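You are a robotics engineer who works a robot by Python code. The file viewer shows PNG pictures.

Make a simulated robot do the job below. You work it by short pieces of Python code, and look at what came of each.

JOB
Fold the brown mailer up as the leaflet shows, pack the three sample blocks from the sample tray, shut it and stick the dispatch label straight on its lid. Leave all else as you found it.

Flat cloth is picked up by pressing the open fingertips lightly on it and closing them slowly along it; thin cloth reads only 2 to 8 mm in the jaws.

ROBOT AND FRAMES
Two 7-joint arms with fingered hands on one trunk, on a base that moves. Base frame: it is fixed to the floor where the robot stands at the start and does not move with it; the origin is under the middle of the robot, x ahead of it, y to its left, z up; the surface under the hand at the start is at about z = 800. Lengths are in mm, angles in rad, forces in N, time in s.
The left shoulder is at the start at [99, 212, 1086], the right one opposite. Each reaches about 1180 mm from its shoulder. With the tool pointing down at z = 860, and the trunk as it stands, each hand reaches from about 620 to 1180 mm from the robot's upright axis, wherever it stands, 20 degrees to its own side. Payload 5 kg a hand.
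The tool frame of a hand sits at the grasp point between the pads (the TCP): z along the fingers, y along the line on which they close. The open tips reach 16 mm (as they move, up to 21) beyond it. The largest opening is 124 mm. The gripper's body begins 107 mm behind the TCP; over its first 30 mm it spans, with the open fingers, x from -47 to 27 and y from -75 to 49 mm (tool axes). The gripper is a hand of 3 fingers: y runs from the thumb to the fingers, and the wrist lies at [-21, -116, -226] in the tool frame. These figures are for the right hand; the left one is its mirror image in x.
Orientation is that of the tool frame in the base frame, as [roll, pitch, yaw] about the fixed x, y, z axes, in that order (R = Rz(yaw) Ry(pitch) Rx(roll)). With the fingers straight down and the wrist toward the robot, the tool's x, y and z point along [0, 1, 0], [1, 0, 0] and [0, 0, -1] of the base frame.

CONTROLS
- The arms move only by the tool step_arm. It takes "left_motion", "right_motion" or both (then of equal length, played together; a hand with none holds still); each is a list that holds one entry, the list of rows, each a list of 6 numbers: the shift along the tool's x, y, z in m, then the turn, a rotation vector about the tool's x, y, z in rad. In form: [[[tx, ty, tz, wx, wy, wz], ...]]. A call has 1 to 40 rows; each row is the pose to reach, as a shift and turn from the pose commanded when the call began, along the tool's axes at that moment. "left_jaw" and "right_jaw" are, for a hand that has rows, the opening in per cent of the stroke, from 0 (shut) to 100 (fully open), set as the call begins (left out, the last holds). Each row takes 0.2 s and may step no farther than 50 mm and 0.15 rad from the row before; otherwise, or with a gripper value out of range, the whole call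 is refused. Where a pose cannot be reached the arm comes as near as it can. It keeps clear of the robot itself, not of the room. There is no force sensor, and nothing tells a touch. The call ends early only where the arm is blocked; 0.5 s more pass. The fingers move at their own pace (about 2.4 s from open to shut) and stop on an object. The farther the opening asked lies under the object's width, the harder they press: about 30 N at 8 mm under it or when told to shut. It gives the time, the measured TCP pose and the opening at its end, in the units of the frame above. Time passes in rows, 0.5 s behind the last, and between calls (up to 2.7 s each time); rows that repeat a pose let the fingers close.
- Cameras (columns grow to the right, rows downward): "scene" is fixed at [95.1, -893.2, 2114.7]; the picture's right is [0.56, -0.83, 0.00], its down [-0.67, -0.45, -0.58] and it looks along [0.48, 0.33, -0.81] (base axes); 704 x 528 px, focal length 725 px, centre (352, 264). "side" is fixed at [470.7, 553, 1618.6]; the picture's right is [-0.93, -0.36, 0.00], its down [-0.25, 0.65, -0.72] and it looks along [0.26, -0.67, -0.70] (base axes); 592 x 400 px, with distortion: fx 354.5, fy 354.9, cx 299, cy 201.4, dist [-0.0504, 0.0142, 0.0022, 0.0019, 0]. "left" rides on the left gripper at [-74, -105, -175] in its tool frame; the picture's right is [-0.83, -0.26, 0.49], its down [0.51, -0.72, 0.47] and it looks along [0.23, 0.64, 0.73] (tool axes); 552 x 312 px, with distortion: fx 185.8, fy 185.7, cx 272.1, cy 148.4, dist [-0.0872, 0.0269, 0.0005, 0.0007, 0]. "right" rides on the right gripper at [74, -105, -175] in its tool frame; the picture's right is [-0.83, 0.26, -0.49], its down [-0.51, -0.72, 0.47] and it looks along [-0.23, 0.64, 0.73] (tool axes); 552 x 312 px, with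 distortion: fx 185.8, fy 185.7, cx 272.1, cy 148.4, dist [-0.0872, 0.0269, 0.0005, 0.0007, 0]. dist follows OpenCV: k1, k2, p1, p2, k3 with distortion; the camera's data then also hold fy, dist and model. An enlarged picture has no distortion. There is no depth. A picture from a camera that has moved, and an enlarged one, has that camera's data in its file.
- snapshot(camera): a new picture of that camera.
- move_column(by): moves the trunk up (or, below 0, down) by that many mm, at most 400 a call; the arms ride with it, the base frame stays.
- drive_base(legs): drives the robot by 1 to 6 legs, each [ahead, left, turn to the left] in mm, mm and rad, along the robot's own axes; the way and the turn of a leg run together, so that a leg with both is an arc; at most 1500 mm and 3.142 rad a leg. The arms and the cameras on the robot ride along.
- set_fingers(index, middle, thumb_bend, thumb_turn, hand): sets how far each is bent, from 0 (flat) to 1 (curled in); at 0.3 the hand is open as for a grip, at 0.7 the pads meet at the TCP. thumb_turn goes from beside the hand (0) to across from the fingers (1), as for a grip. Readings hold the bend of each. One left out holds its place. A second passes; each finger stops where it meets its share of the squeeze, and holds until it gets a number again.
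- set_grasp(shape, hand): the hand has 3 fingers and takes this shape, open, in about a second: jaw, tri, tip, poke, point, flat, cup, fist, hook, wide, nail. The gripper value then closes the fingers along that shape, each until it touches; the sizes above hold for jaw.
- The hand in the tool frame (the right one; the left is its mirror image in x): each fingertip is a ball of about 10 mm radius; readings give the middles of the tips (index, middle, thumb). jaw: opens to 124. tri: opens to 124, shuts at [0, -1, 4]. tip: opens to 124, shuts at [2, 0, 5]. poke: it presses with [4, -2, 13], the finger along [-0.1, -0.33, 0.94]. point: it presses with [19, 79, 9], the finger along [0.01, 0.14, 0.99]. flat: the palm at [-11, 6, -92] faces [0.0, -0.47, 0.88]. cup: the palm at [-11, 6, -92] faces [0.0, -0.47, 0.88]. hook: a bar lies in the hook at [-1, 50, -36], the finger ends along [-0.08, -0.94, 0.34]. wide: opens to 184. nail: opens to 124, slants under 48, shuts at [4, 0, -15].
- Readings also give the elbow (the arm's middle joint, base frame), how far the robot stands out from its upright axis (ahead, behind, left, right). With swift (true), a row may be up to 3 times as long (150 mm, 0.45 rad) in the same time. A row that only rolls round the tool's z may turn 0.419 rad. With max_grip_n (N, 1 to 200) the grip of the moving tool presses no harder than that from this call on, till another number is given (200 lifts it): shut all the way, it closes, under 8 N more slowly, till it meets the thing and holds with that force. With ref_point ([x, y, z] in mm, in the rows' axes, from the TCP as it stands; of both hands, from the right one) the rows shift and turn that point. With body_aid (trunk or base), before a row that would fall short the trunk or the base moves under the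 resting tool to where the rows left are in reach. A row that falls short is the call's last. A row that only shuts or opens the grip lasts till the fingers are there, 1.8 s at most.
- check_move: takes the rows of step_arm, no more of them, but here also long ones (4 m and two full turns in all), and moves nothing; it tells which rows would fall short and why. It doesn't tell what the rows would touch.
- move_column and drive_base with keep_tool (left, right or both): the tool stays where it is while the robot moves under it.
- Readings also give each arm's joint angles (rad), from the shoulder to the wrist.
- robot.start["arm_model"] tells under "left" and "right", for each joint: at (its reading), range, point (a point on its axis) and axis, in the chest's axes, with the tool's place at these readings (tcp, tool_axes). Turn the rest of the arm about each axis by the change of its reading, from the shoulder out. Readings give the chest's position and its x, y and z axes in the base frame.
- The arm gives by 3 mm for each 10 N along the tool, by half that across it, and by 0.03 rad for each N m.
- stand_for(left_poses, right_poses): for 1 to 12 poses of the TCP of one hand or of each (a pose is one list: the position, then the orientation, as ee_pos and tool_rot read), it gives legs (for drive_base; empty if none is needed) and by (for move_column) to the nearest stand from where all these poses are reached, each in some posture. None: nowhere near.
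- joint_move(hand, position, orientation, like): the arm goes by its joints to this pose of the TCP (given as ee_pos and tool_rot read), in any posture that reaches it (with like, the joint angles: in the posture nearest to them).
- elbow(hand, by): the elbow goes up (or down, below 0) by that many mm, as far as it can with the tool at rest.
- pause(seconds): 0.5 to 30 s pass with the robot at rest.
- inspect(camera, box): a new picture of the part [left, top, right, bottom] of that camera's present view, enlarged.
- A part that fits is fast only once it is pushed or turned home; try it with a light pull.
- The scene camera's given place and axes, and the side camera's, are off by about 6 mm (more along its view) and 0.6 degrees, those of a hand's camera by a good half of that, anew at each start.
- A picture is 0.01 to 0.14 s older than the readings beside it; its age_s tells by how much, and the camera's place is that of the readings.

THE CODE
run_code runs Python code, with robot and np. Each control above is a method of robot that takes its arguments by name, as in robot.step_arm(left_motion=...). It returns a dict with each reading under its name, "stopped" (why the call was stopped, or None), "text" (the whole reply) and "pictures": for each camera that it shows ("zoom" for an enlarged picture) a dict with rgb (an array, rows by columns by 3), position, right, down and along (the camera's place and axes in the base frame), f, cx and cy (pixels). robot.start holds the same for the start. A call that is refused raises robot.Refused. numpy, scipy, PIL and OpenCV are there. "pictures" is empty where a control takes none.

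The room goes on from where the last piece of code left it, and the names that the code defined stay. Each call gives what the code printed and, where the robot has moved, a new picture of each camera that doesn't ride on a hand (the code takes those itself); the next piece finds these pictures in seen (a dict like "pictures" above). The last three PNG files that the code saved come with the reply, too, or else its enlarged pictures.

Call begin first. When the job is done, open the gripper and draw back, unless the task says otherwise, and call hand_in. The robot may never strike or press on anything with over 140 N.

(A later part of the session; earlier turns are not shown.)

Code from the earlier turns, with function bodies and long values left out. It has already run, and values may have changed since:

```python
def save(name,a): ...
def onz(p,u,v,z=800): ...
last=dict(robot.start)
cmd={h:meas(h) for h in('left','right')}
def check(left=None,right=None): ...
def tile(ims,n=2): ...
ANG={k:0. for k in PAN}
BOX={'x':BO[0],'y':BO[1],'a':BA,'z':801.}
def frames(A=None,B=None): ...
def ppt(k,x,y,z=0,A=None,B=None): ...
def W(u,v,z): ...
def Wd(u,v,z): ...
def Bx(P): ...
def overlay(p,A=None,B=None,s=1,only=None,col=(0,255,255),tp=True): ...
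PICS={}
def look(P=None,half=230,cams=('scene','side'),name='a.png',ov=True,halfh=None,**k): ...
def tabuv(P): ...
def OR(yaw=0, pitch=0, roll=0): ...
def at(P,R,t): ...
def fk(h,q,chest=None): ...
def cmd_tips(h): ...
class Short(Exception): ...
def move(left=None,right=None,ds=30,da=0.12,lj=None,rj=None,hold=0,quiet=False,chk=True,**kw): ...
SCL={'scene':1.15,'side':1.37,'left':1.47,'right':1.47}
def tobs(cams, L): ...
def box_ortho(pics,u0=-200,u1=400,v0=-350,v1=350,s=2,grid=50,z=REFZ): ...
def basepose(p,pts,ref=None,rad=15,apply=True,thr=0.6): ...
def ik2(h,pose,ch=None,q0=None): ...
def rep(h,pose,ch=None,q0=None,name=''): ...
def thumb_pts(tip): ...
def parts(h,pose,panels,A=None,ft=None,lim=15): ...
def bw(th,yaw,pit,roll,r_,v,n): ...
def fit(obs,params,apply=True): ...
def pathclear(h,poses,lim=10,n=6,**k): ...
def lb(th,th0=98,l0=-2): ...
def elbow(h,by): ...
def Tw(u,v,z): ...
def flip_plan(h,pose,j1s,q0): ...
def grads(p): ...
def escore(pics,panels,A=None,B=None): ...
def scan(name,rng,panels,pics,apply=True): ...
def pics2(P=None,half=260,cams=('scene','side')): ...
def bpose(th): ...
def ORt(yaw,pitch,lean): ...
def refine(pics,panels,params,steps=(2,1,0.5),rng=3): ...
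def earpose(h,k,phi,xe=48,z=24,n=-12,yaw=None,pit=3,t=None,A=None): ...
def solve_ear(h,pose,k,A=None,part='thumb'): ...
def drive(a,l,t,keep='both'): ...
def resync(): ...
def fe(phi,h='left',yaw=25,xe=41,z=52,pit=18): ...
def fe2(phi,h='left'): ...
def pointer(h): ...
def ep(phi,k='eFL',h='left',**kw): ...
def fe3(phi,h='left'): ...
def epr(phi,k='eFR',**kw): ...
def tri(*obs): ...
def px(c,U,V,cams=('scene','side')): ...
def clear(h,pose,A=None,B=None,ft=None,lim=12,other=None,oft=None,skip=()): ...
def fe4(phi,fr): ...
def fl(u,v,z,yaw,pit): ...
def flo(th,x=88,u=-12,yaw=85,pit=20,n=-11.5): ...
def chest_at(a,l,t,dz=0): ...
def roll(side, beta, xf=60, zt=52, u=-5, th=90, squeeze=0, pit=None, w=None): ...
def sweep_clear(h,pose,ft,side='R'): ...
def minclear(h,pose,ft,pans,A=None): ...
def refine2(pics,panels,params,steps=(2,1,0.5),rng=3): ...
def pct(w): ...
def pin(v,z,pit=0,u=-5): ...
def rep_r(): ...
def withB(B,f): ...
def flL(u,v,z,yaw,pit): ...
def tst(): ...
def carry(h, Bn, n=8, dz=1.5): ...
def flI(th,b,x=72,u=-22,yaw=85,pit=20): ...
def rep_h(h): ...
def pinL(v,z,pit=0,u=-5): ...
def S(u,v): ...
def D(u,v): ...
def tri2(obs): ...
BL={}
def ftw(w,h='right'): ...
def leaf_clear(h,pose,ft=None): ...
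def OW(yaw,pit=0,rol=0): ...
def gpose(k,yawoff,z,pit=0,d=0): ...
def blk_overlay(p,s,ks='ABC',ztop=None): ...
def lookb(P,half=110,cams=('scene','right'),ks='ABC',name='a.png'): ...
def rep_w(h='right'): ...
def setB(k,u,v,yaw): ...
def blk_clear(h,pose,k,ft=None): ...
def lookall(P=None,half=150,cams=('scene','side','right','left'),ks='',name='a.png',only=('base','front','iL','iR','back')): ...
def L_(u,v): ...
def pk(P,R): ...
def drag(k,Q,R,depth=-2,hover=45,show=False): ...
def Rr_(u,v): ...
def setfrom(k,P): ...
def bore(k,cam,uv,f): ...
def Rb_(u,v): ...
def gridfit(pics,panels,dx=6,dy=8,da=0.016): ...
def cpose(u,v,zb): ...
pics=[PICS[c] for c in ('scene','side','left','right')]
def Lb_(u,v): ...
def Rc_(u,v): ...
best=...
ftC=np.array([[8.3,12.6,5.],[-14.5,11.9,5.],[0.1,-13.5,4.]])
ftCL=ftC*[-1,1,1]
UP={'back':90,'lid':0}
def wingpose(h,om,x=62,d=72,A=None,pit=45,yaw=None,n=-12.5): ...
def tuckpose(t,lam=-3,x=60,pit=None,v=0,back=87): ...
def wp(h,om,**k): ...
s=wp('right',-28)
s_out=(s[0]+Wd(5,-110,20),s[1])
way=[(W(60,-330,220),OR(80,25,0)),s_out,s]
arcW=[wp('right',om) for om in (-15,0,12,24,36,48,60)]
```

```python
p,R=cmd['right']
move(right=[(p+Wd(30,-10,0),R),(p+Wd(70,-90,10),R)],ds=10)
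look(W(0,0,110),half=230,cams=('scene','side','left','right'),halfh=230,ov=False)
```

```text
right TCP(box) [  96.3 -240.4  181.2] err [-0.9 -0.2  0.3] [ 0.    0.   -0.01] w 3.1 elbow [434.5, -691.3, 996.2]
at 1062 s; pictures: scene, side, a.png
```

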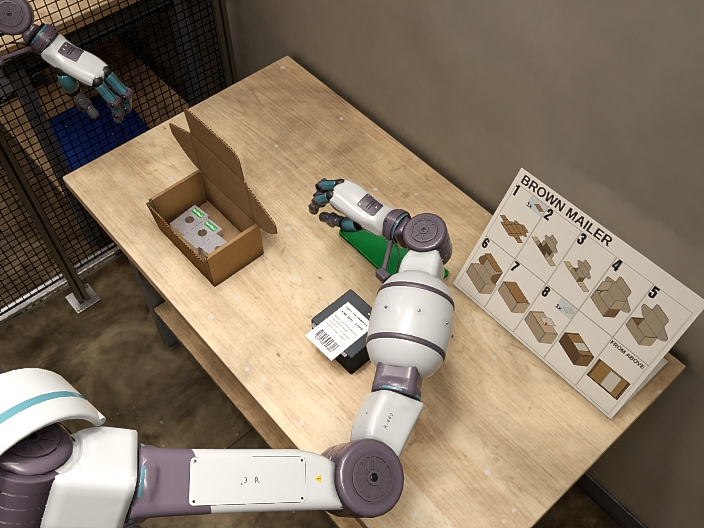

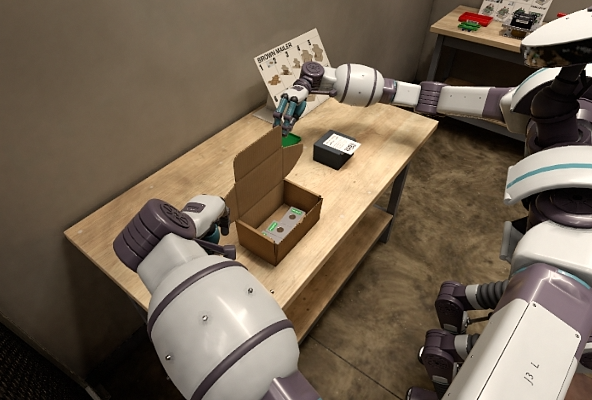

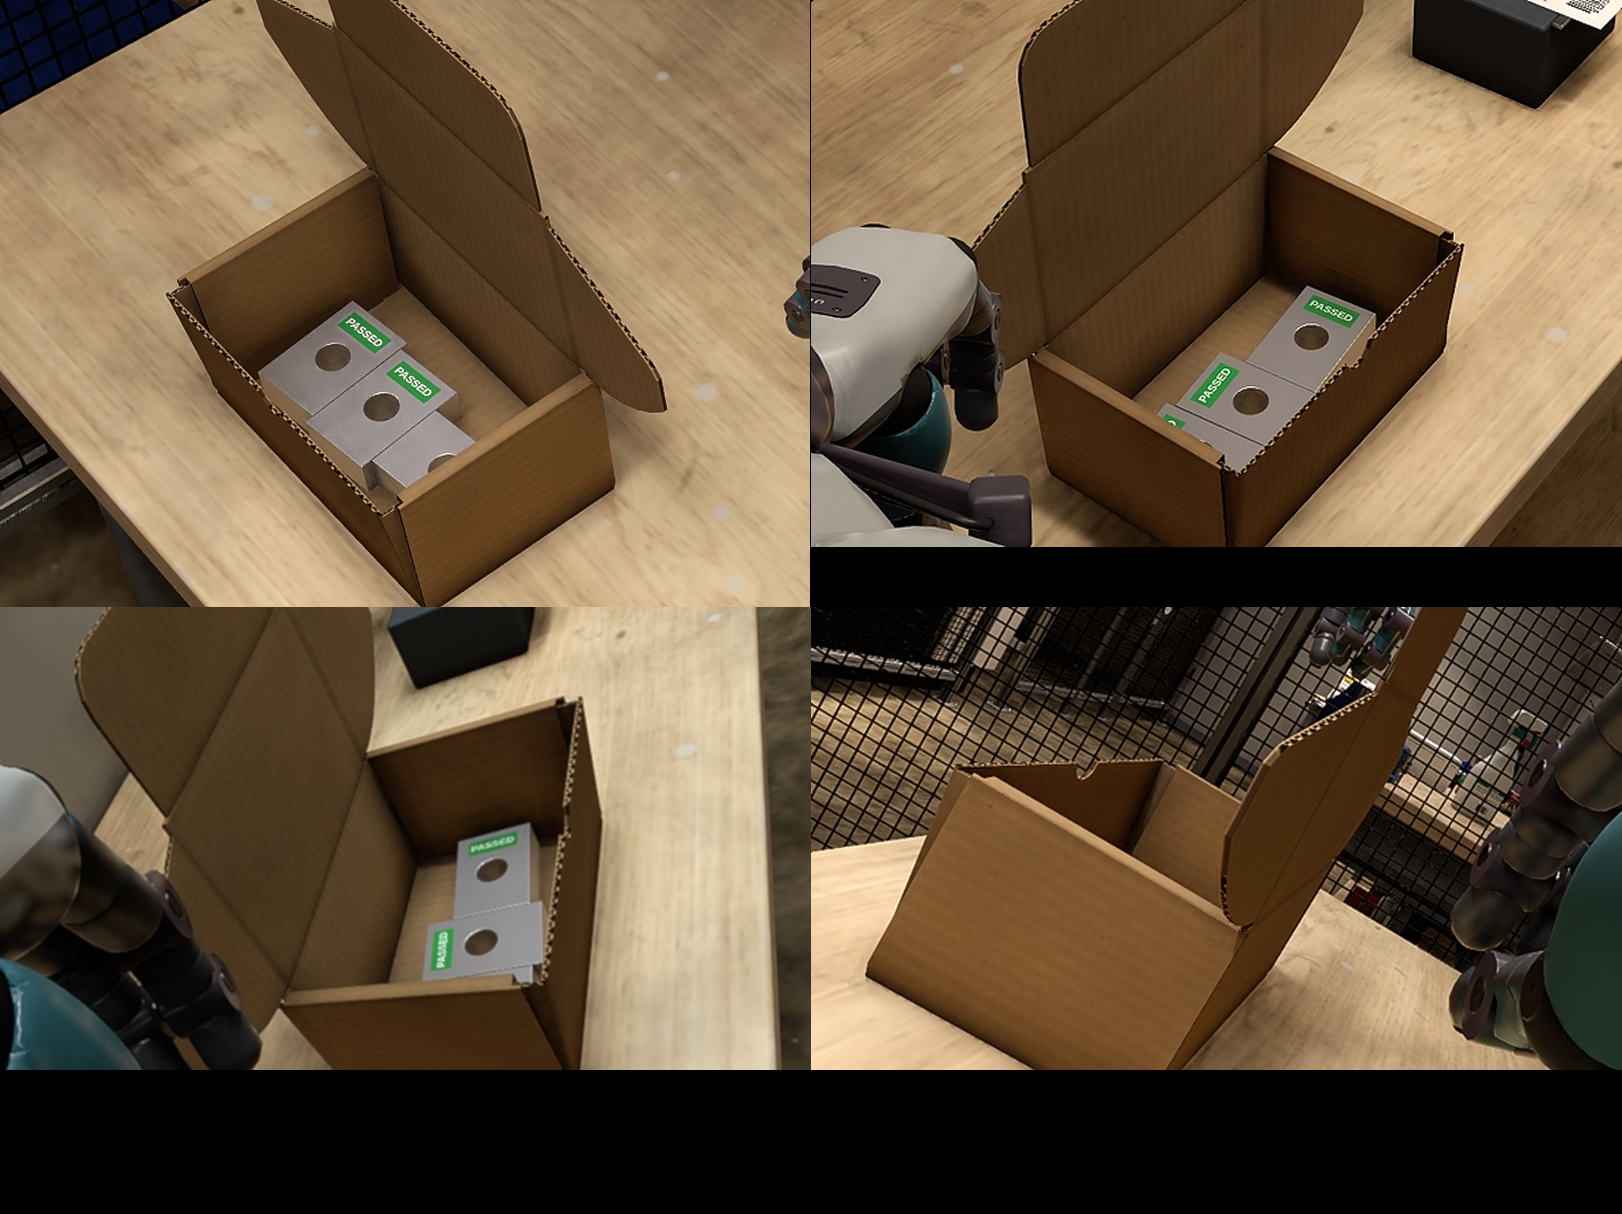

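```python
blk_box={k:(Bx(BL[k]['c']),BL[k]['yaw']-BOX['a']) for k in BL}
C4_=('scene','side','left','right')
obs=tobs(C4_,[('base',67,-108,614,487),('front',102,-106,167,294),('front',102,106,384,517),('front',102,106,1463,245),('front',102,-106,1237,473),('base',67,108,1050,472),('lid',130,-98,541,212),('lid',130,98,1023,173),('wR',94,-8,665,408),('front',102,106,581,698),('base',-67,-108,868,975)])
ANG.update(back=91,lid=0); BOX['a']-=0.18
fit(obs,['x','y','a','front','lid','wR'])
pics=[PICS[c] for c in C4_]
refine2(pics,['front','oL','oR','sL','sR','lid','wL','wR','tuck'],['x','y','a','front','back','lid','wR','wL','tuck'],steps=(1,0.5),rng=2)
for k,(c,yw) in blk_box.items(): BL[k]=dict(c=W(*c),yaw=BOX['a']+yw)
save('a.png',tile([overlay(p,s=SCL[c]) for c,p in zip(C4_,pics)]))
res=[]
for yaw in (-30,-45,-60):
    for u in (-25,-15,-5):
        for v in (30,40,50):
            ps=(W(u,v,43),OR(yaw,0,0)); res.append((round(min(minclear('left',ps,ftCL,['front','iL','sL']),minclear('left',ps,ftCL,['lid','tuck','wL'],{'lid':22})),1),yaw,u,v))
print(sorted(res)[::-1][:6])
```

```text
{'x': 769.989, 'y': -81.016, 'a': -0.258, 'front': 84.047, 'lid': 1.426, 'wR': 3.64} res [1. 1. 2. 1. 2. 1. 7. 1. 2. 3. 1.]
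{'x': 767.989, 'y': -79.516, 'a': -0.262, 'front': 85.047, 'back': 91.0, 'lid': 1.426, 'wR': 3.64, 'wL': 0.5, 'tuck': -2.0}
[(np.float64(11.9), -60, -15, 40), (np.float64(11.9), -60, -15, 30), (np.float64(8.4), -45, -15, 50), (np.float64(8.4), -45, -15, 40), (np.float64(8.4), -45, -15, 30), (np.float64(6.9), -60, -25, 40)]
at 1062 s; pictures: a.png
```

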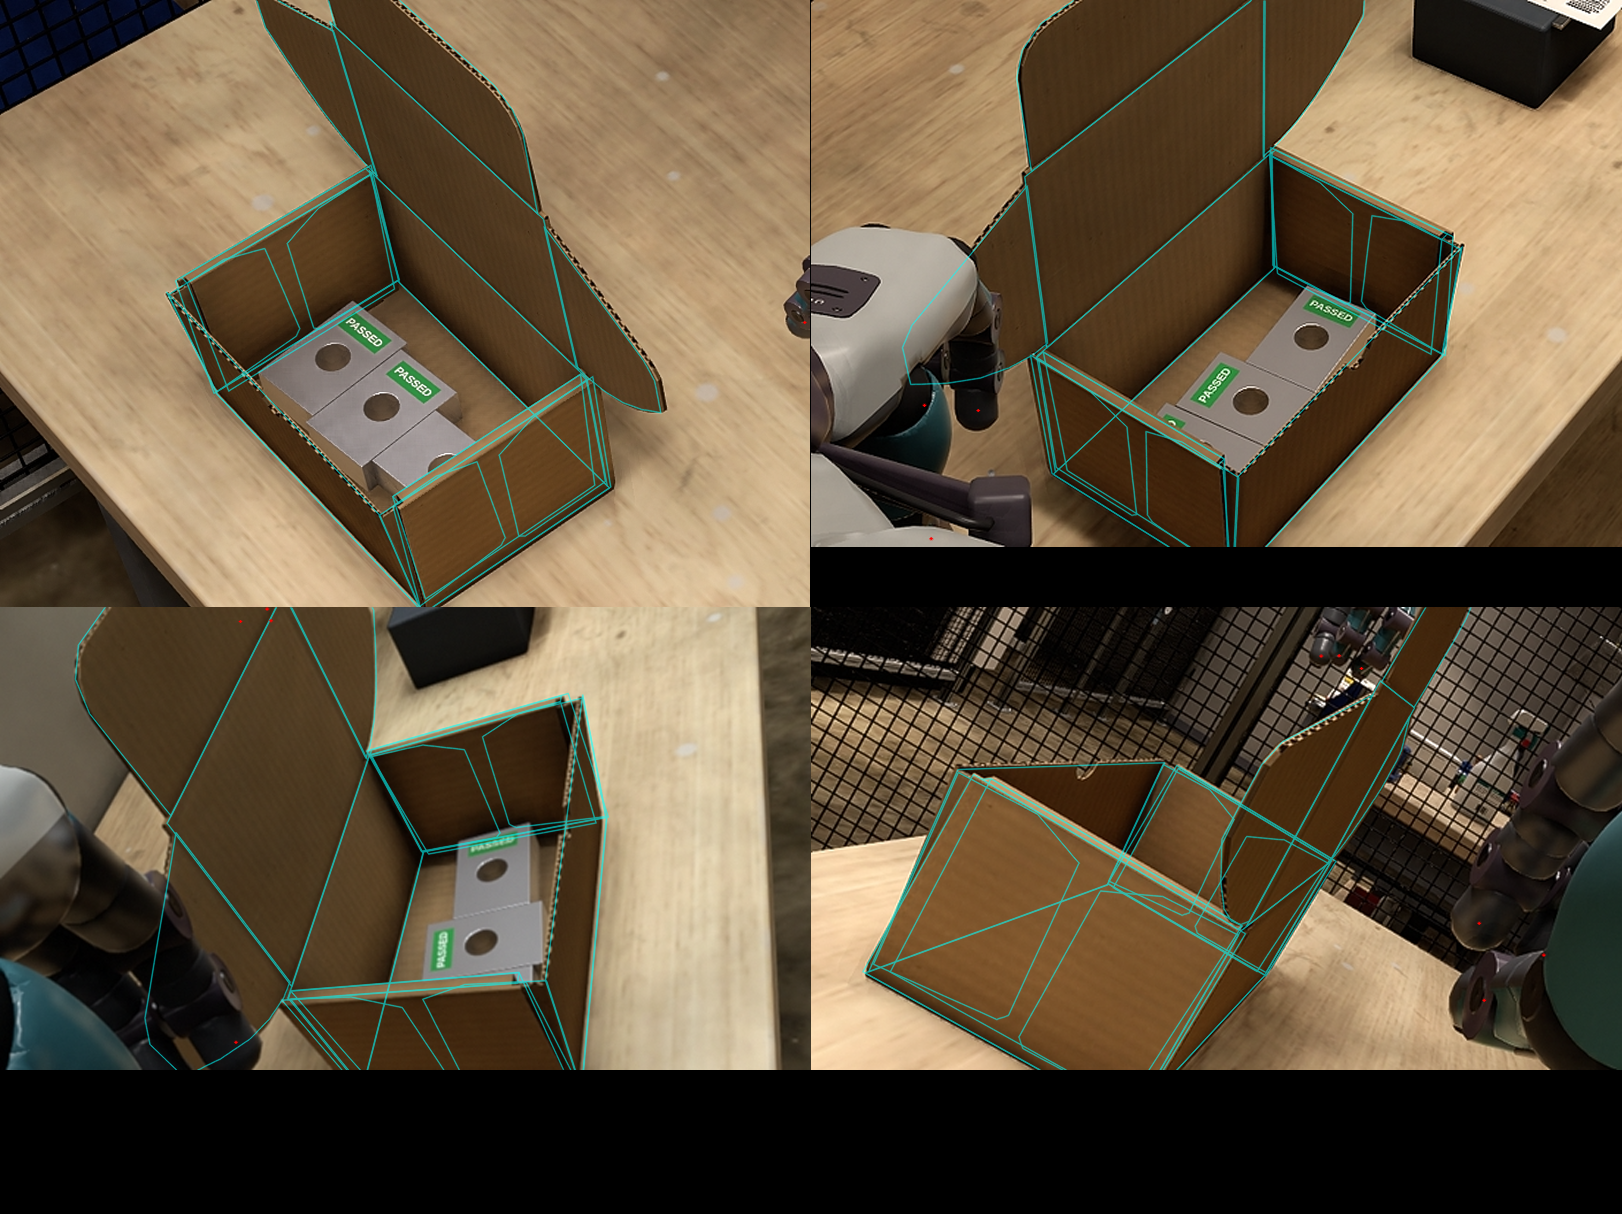

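```python
RHl=OR(-55,0,0)
move(left=cmd['left'],lj=3,hold=5,quiet=True)
wayL=[(W(-60,140,220),RHl),(W(-18,37,170),RHl),(W(-15,36,50),RHl)]
pathclear('left',wayL,lim=8); print(check(left=wayL))
move(left=wayL,ds=20)
move(left=(W(-15,36,33),RHl),ds=3,hold=1); print(last['left_fingertips'])
UP={'back':91,'lid':0}
s=wp('right',-16); s_out=(s[0]+Wd(5,-90,10),s[1])
arcW=[wp('right',om) for om in (-4,8,20,32,44,56)]
pathclear('right',[s_out,s],lim=5)
move(right=[s_out,s],ds=20,da=0.1)
move(right=arcW,ds=5,hold=1)
look(W(30,-70,150),half=190,cams=('scene','side','left','right'),halfh=190,ov=True,A={**UP,'wR':56})
```

```text
left path: clear
every row is in reach
left fingertips at the last pose, as now bent (base frame): [[758.0, -54.0, 846.0], [782.0, -46.0, 847.0], [759.0, -29.0, 848.0]]
left TCP(box) [-14.6  35.7  50.2] err [ 0.3 -0.3  0.2] [-0. -0. -0.] w 4.6 elbow [477.5, 426.7, 1101.3]
left TCP(box) [-15.8  36.5  42.3] err [-0.6  0.7  9.3] [0. 0. 0.] w 4.0 elbow [478.9, 431.2, 1096.6]
[[-9.0, 11.9, 4.5], [16.7, 12.3, 4.2], [-0.1, -12.4, 3.6]]
right path: clear
right TCP(box) [ 102.5 -163.5  172.4] err [-0.8  0.1  1. ] [ 0. -0. -0.] w 3.1 elbow [439.6, -676.4, 983.9]
right TCP(box) [  27.9 -154.4  171.9] err [ 0.3 -1.3  1.8] [ 0. -0.  0.] w 2.7 elbow [365.0, -734.6, 986.6]
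at 1078 s; pictures: scene, side, a.png
```

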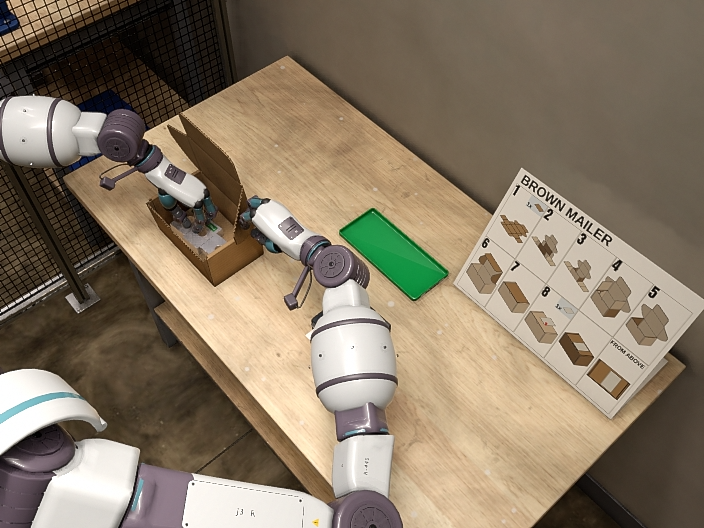

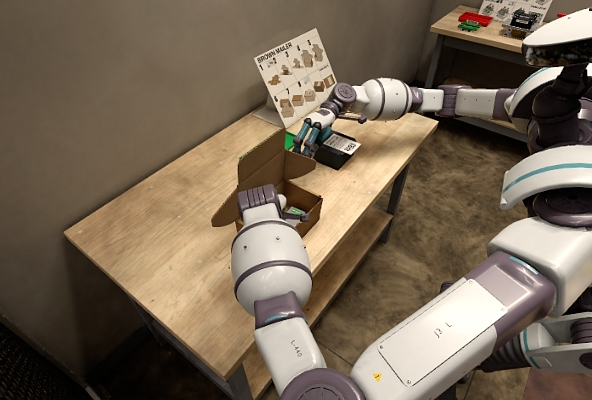

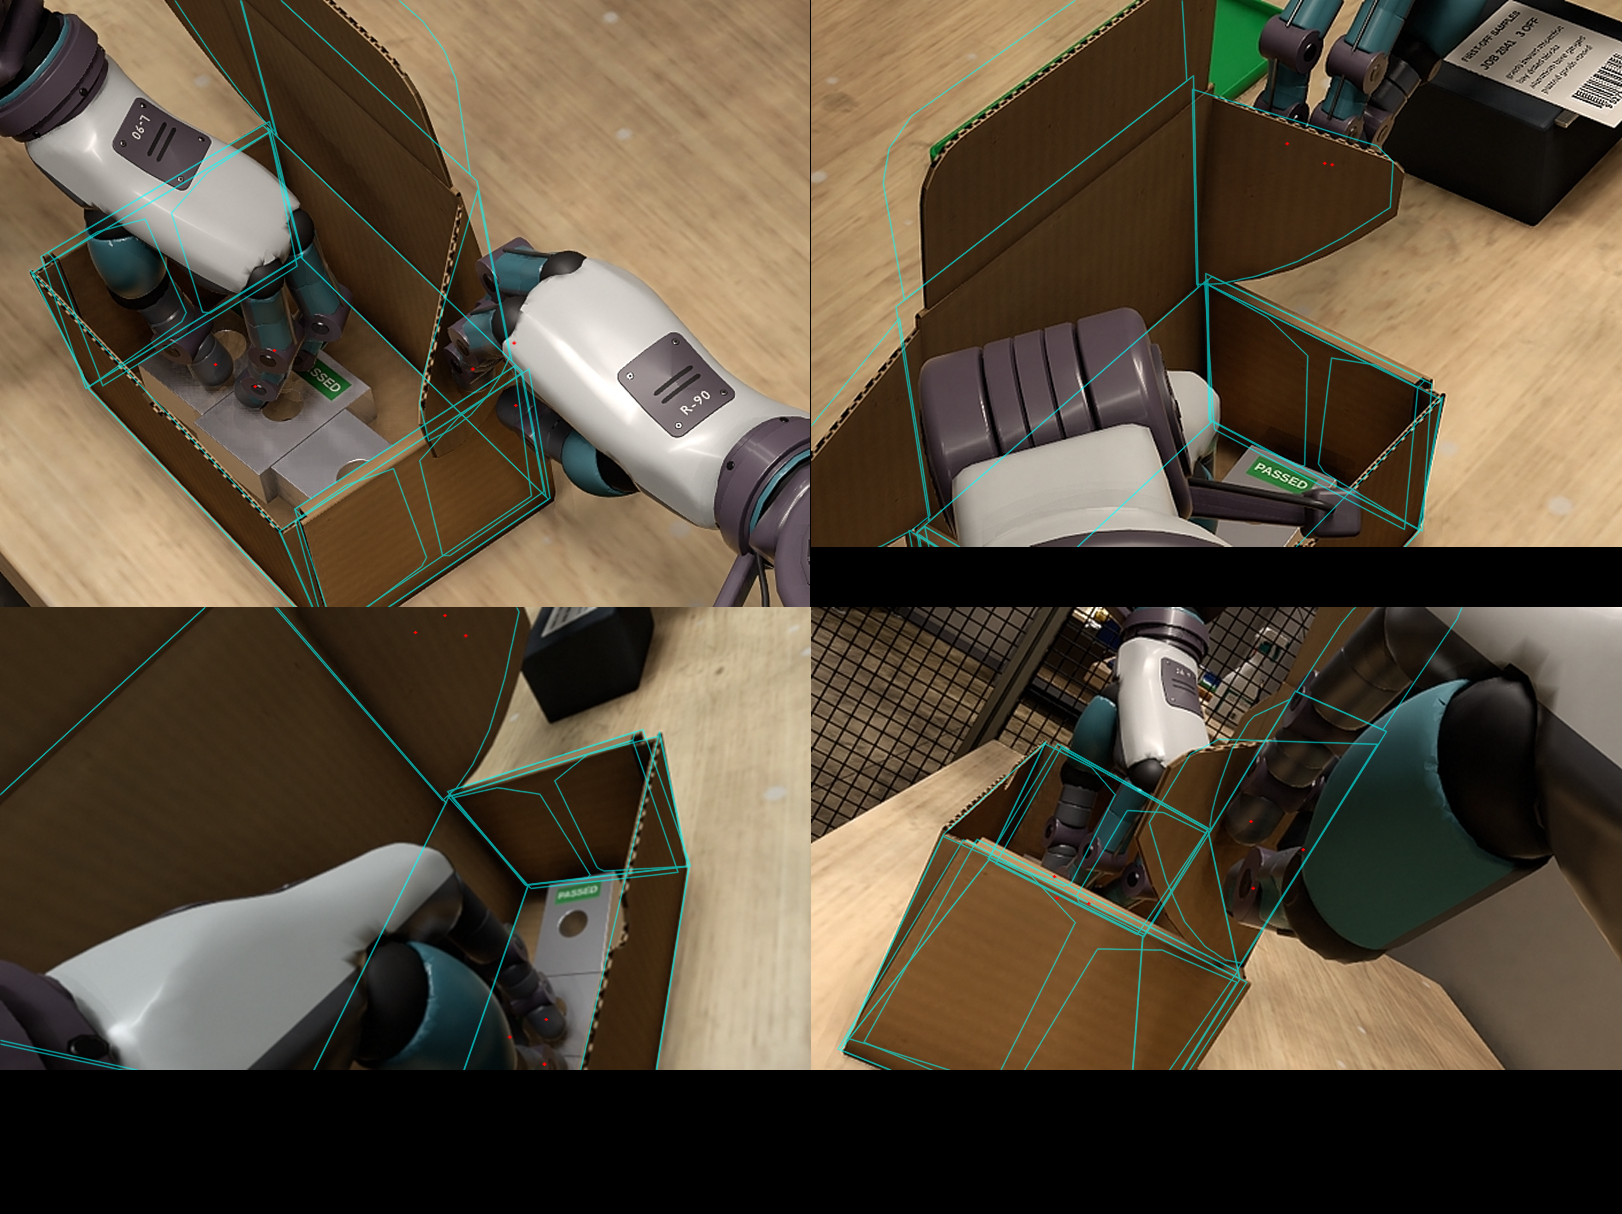

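```python
move(right=[wp('right',om) for om in (66,76,84,91)],ds=5,hold=1)
look(W(30,-70,150),half=190,cams=('scene','side'),ov=True,A={**UP,'wR':91},name='b.png')
p,R=wp('right',48)
move(right=[wp('right',om) for om in (80,65,48)]+[(p+Wd(-20,-70,10),R),(W(-70,-250,220),OR(65,15,0))],ds=12)
ANG.update(wR=54)
look(W(30,-40,150),half=210,cams=('scene','side','right'),halfh=210,ov=False)
pics=[PICS[c] for c in ('scene','side','right')]
print(scan('wR',np.arange(35,75,1.),['wR'],pics))
refine2(pics,['oR','sR','lid','wL','wR','tuck'],['lid','wR','tuck','lid','wR'],steps=(1,0.5))
save('a.png',tile([overlay(p,s=SCL[c]) for c,p in zip(('scene','side','right'),pics)]))
```

```text
right TCP(box) [   7.8 -122.8  170.9] err [-0.3 -1.9  1.1] [ 0.   -0.01  0.  ] w 2.8 elbow [362.8, -752.4, 1018.3]
right TCP(box) [ -70.8 -250.4  219.5] err [-0.9 -0.2 -0.5] [-0.   -0.   -0.01] w 2.5 elbow [305.0, -813.4, 1137.9]
(56.0, np.float64(1.84))
{'lid': 1.426, 'wR': 56.0, 'tuck': -1.5}
at 1085 s; pictures: scene, side, b.png, a.png
```

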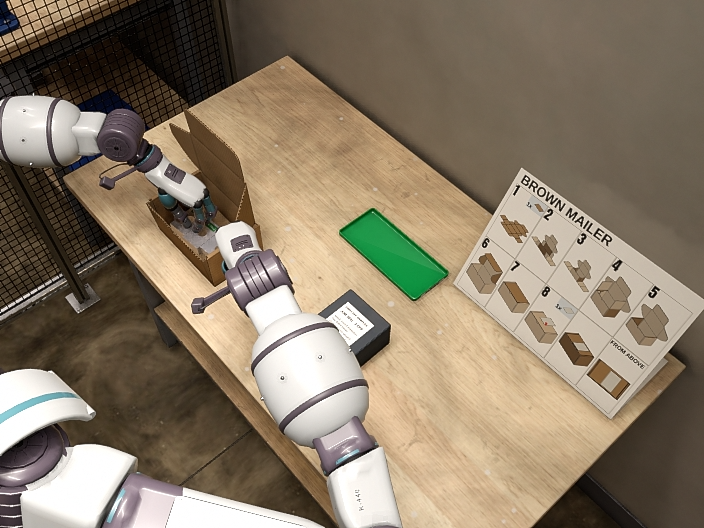

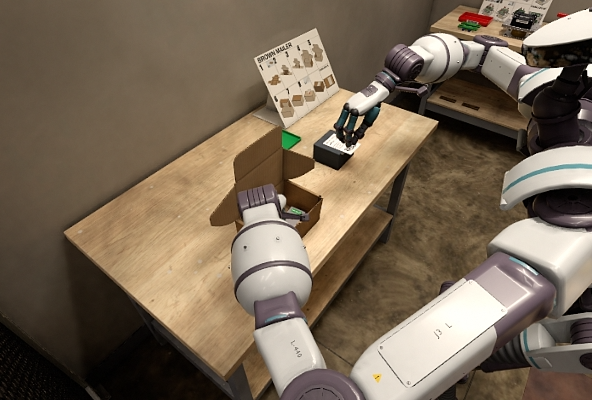

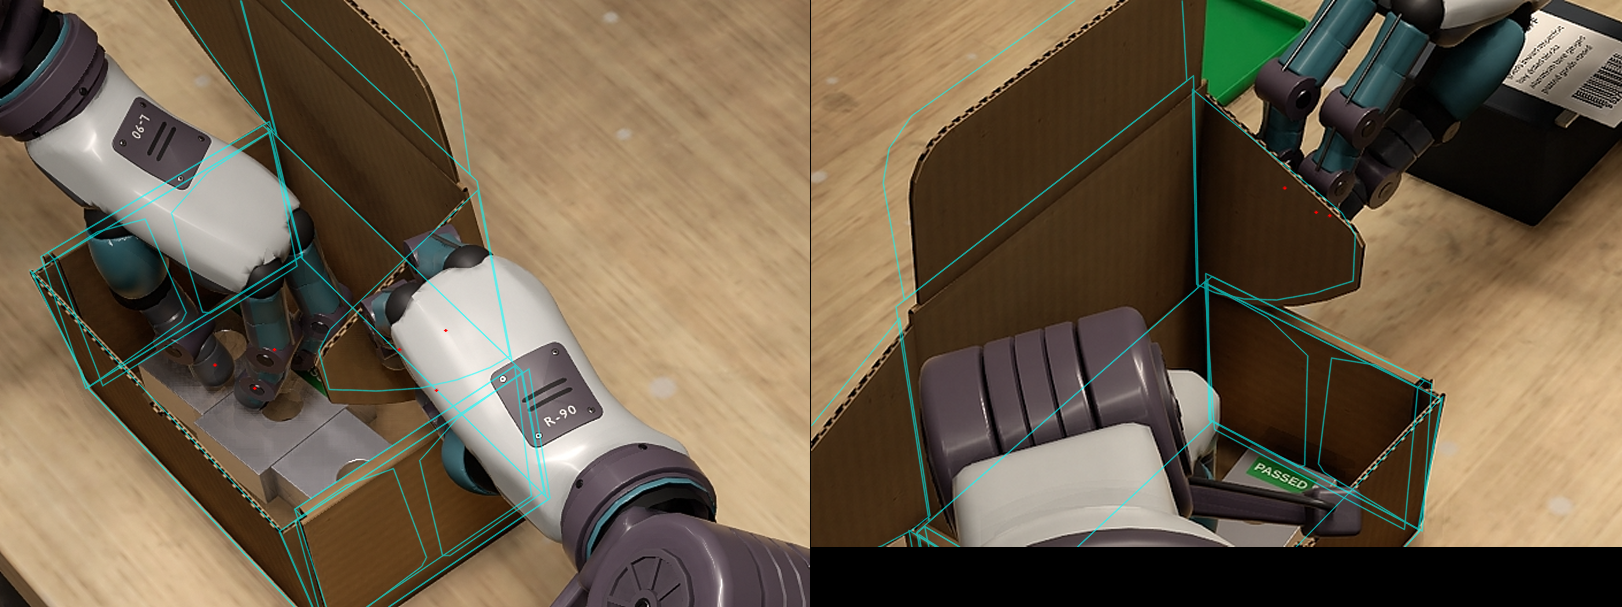

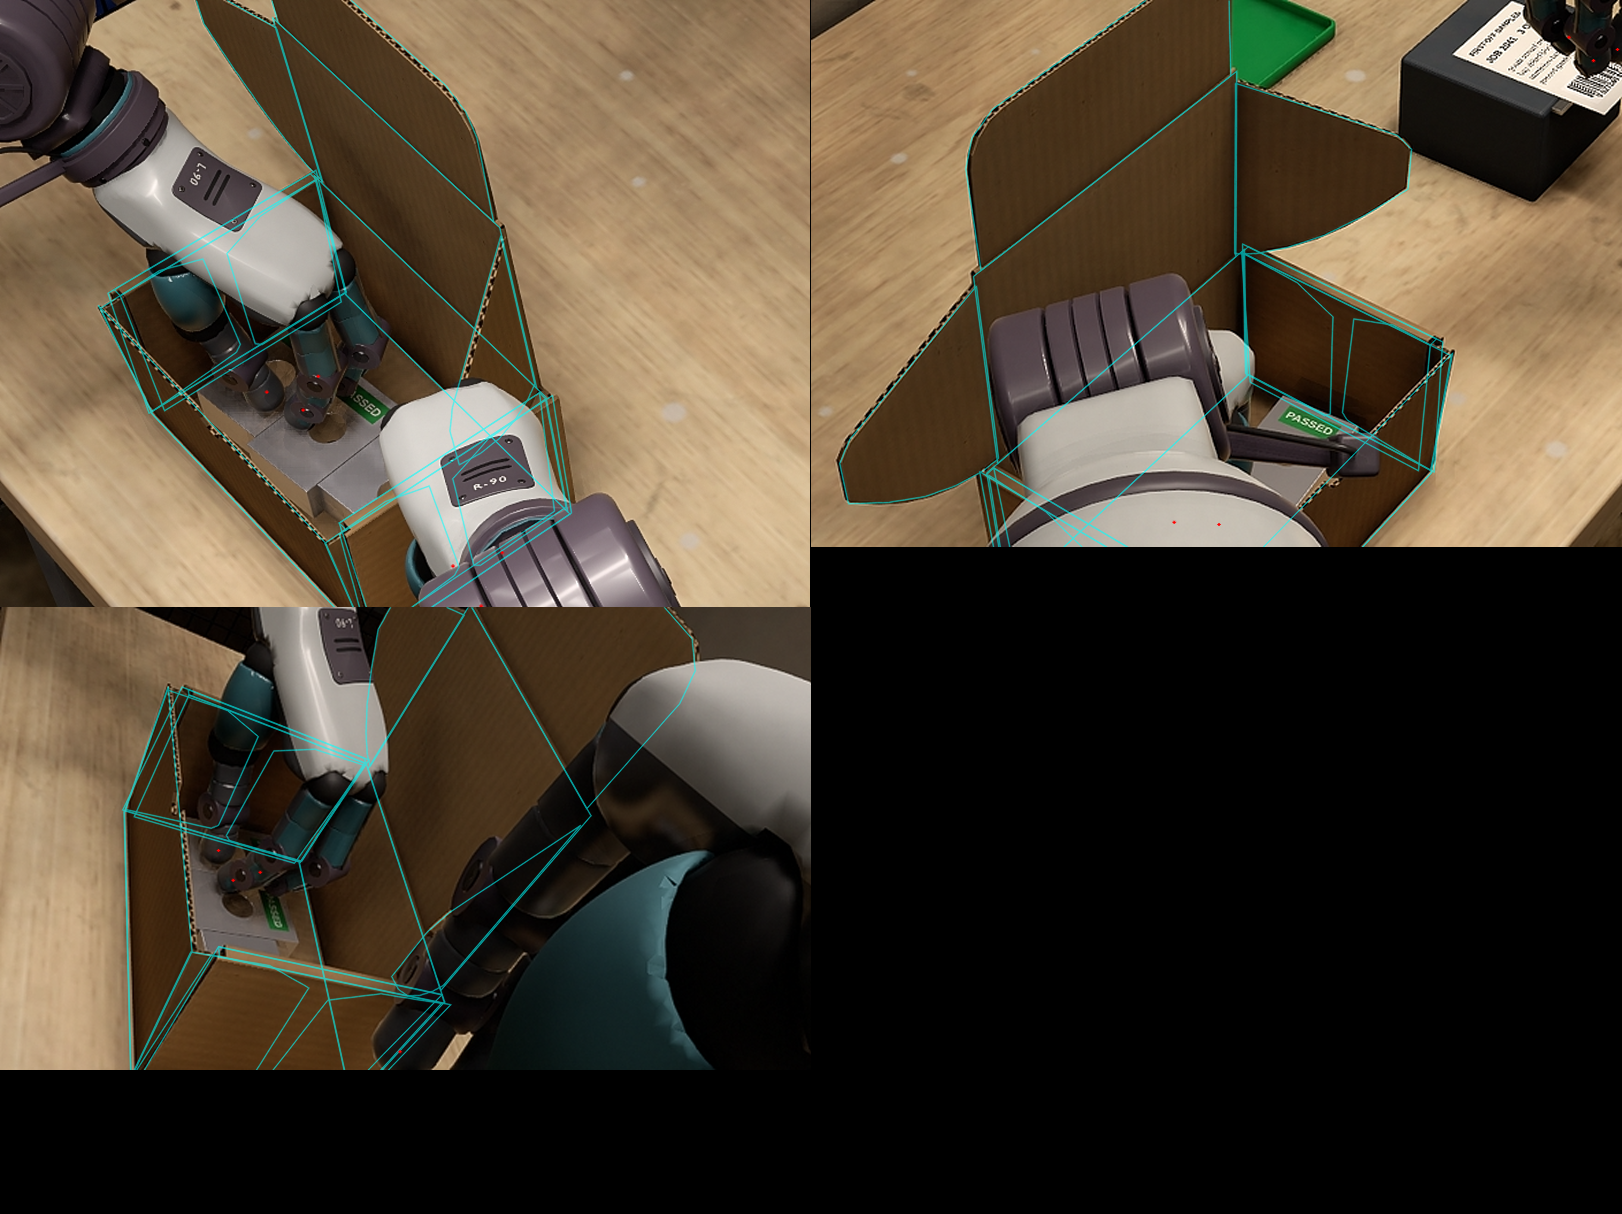

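```python
move(left=[(W(-15,36,55),RHl),(W(-20,38,170),RHl),(W(-80,200,220),OR(-60,15,0))],ds=20)
res=[]
for yaw in (30,45,60):
    for u in (-25,-15,-5):
        for v in (-35,-20,-5):
            ps=(W(u,v,43),OR(yaw,0,0)); res.append((round(min(minclear('right',ps,ftC,['front','iR','sR','wR']),minclear('right',ps,ftC,['lid','tuck','wR'],{'lid':12})),1),yaw,u,v))
print(sorted(res)[::-1][:5])
def wpl(om,**k): return wingpose('left',om,yaw=np.interp(om,[0,60,125],[88,80,65]),pit=40,**k)
sL=wpl(-16); sL_out=(sL[0]+Wd(5,80,10),sL[1])
wayL=[(W(-20,270,210),OR(-70,30,0)),sL_out,sL]; arcL=[wpl(om) for om in (-4,8,20,32,44,56,66,76,84,91)]
pathclear('left',wayL,lim=5); print(parts('left',wpl(0),['wL','lid'],A={**UP,'wL':0},lim=8))
print(check(left=wayL+arcL))
```

```text
left TCP(box) [-81.1 200.4 220.2] err [-0.9  0.6  0.2] [-0.01 -0.    0.  ] w 4.3 elbow [328.4, 519.1, 1179.6]
[(np.float64(16.9), 60, -15, -5), (np.float64(11.5), 60, -5, -5), (np.float64(10.9), 60, -15, -20), (np.float64(9.4), 45, -15, -5), (np.float64(9.4), 45, -15, -20)]
left path: clear
{'wL:index2': 0, 'wL:index3': 0, 'wL:thumb2': 7, 'wL:thumb3': 5}
every row is in reach
left fingertips at the last pose, as now bent (base frame): [[798.0, 25.0, 975.0], [822.0, 26.0, 976.0], [805.0, 44.0, 960.0]]
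at 1089 s; pictures: scene, side
```

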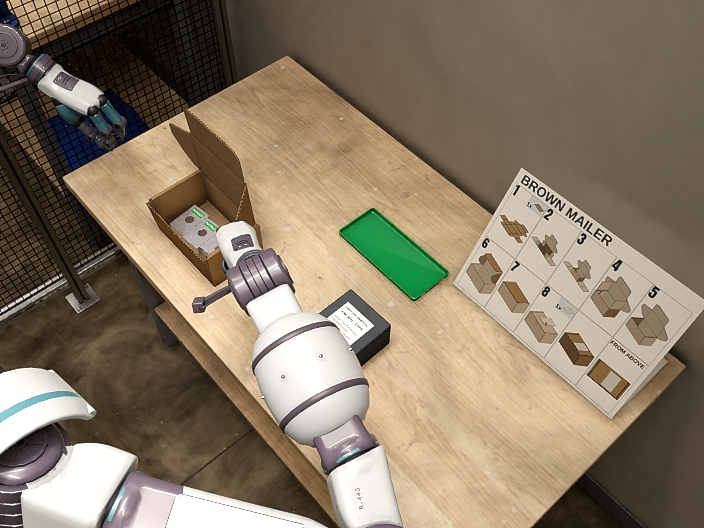

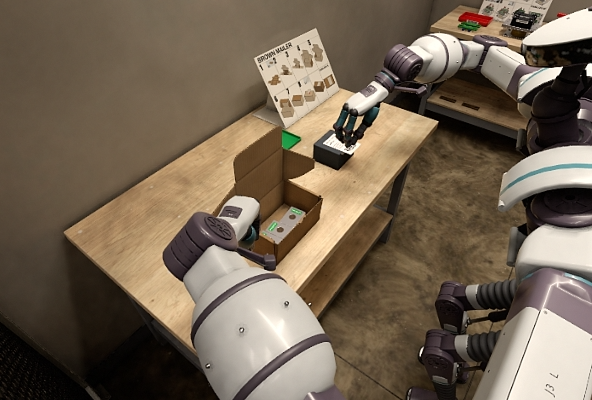

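```python
RHr=OR(52,0,0)
wayR=[(W(-90,-90,220),RHr),(W(-25,-15,170),RHr),(W(-13,-16,50),RHr)]
pathclear('right',wayR,lim=8)
move(right=wayR,ds=20)
move(right=(W(-13,-16,33),RHr),ds=3,hold=1)
move(left=wayL,ds=20,da=0.1); print(last['left_joint angles'],tabuv(np.array(last['left_elbow'])))
move(left=arcL,ds=5,hold=1)
look(W(30,60,150),half=190,cams=('scene','side','right'),halfh=190,ov=True,A={**UP,'wL':91},name='b.png')
p,R=wpl(48)
move(left=[wpl(om) for om in (80,65,48)]+[(p+Wd(-20,70,10),R),(W(-60,270,220),OR(-60,15,0))],ds=12)
ANG.update(wL=56)
move(right=[(W(-13,-16,55),RHr),(W(-25,-15,170),RHr),(W(-110,-60,280),OR(30,10,0))],ds=20)
look(W(30,0,150),half=230,cams=('scene','side','left','right'),halfh=230,ov=False)
pics=[PICS[c] for c in C4_]
print(scan('wL',np.arange(35,75,1.),['wL'],pics))
refine2(pics,['front','oL','oR','sL','sR','lid','wL','wR','tuck'],['x','y','a','lid','wL','wR','tuck','front'],steps=(1,0.5),rng=2)
save('a.png',tile([overlay(p,s=SCL[c]) for c,p in zip(C4_,pics)]))
```

```text
right path: clear
right TCP(box) [-12.6 -17.1  51.2] err [ 0.1 -1.2  1.2] [ 0. -0. -0.] w 2.5 elbow [535.7, -601.2, 1048.9]
right TCP(box) [-12.9 -16.5  43. ] err [ 0.  -0.5 10. ] [ 0. -0. -0.] w 3.2 elbow [530.5, -599.1, 1042.9]
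left TCP(box) [102.9 167.1 172.4] err [-1.2  2.3 -0.2] [ 0. -0.  0.] w 4.3 elbow [550.9, 350.2, 1057.4]
[1.616, 0.827, -0.944, 1.061, 2.506, -1.571, -1.508] [[-308.75  289.22]]
left TCP(box) [  5.7 122.5 171.3] err [-0.   0.6  0.4] [ 0. -0. -0.] w 4.3 elbow [418.6, 459.5, 1069.1]
left TCP(box) [-60.8 270.3 219.9] err [-0.7  0.5 -0.1] [0. 0. 0.] w 3.8 elbow [341.6, 512.7, 1165.1]
right TCP(box) [-109.9  -60.5  280.2] err [-0.  -0.5  0.2] [ 0. -0.  0.] w 5.0 elbow [563.9, -597.4, 1166.6]
(56.0, np.float64(1.88))
{'x': 768.489, 'y': -78.516, 'a': -0.266, 'lid': 1.426, 'wL': 57.0, 'wR': 56.5, 'tuck': 2.0, 'front': 85.047}
at 1116 s; pictures: scene, side, b.png, a.png
```

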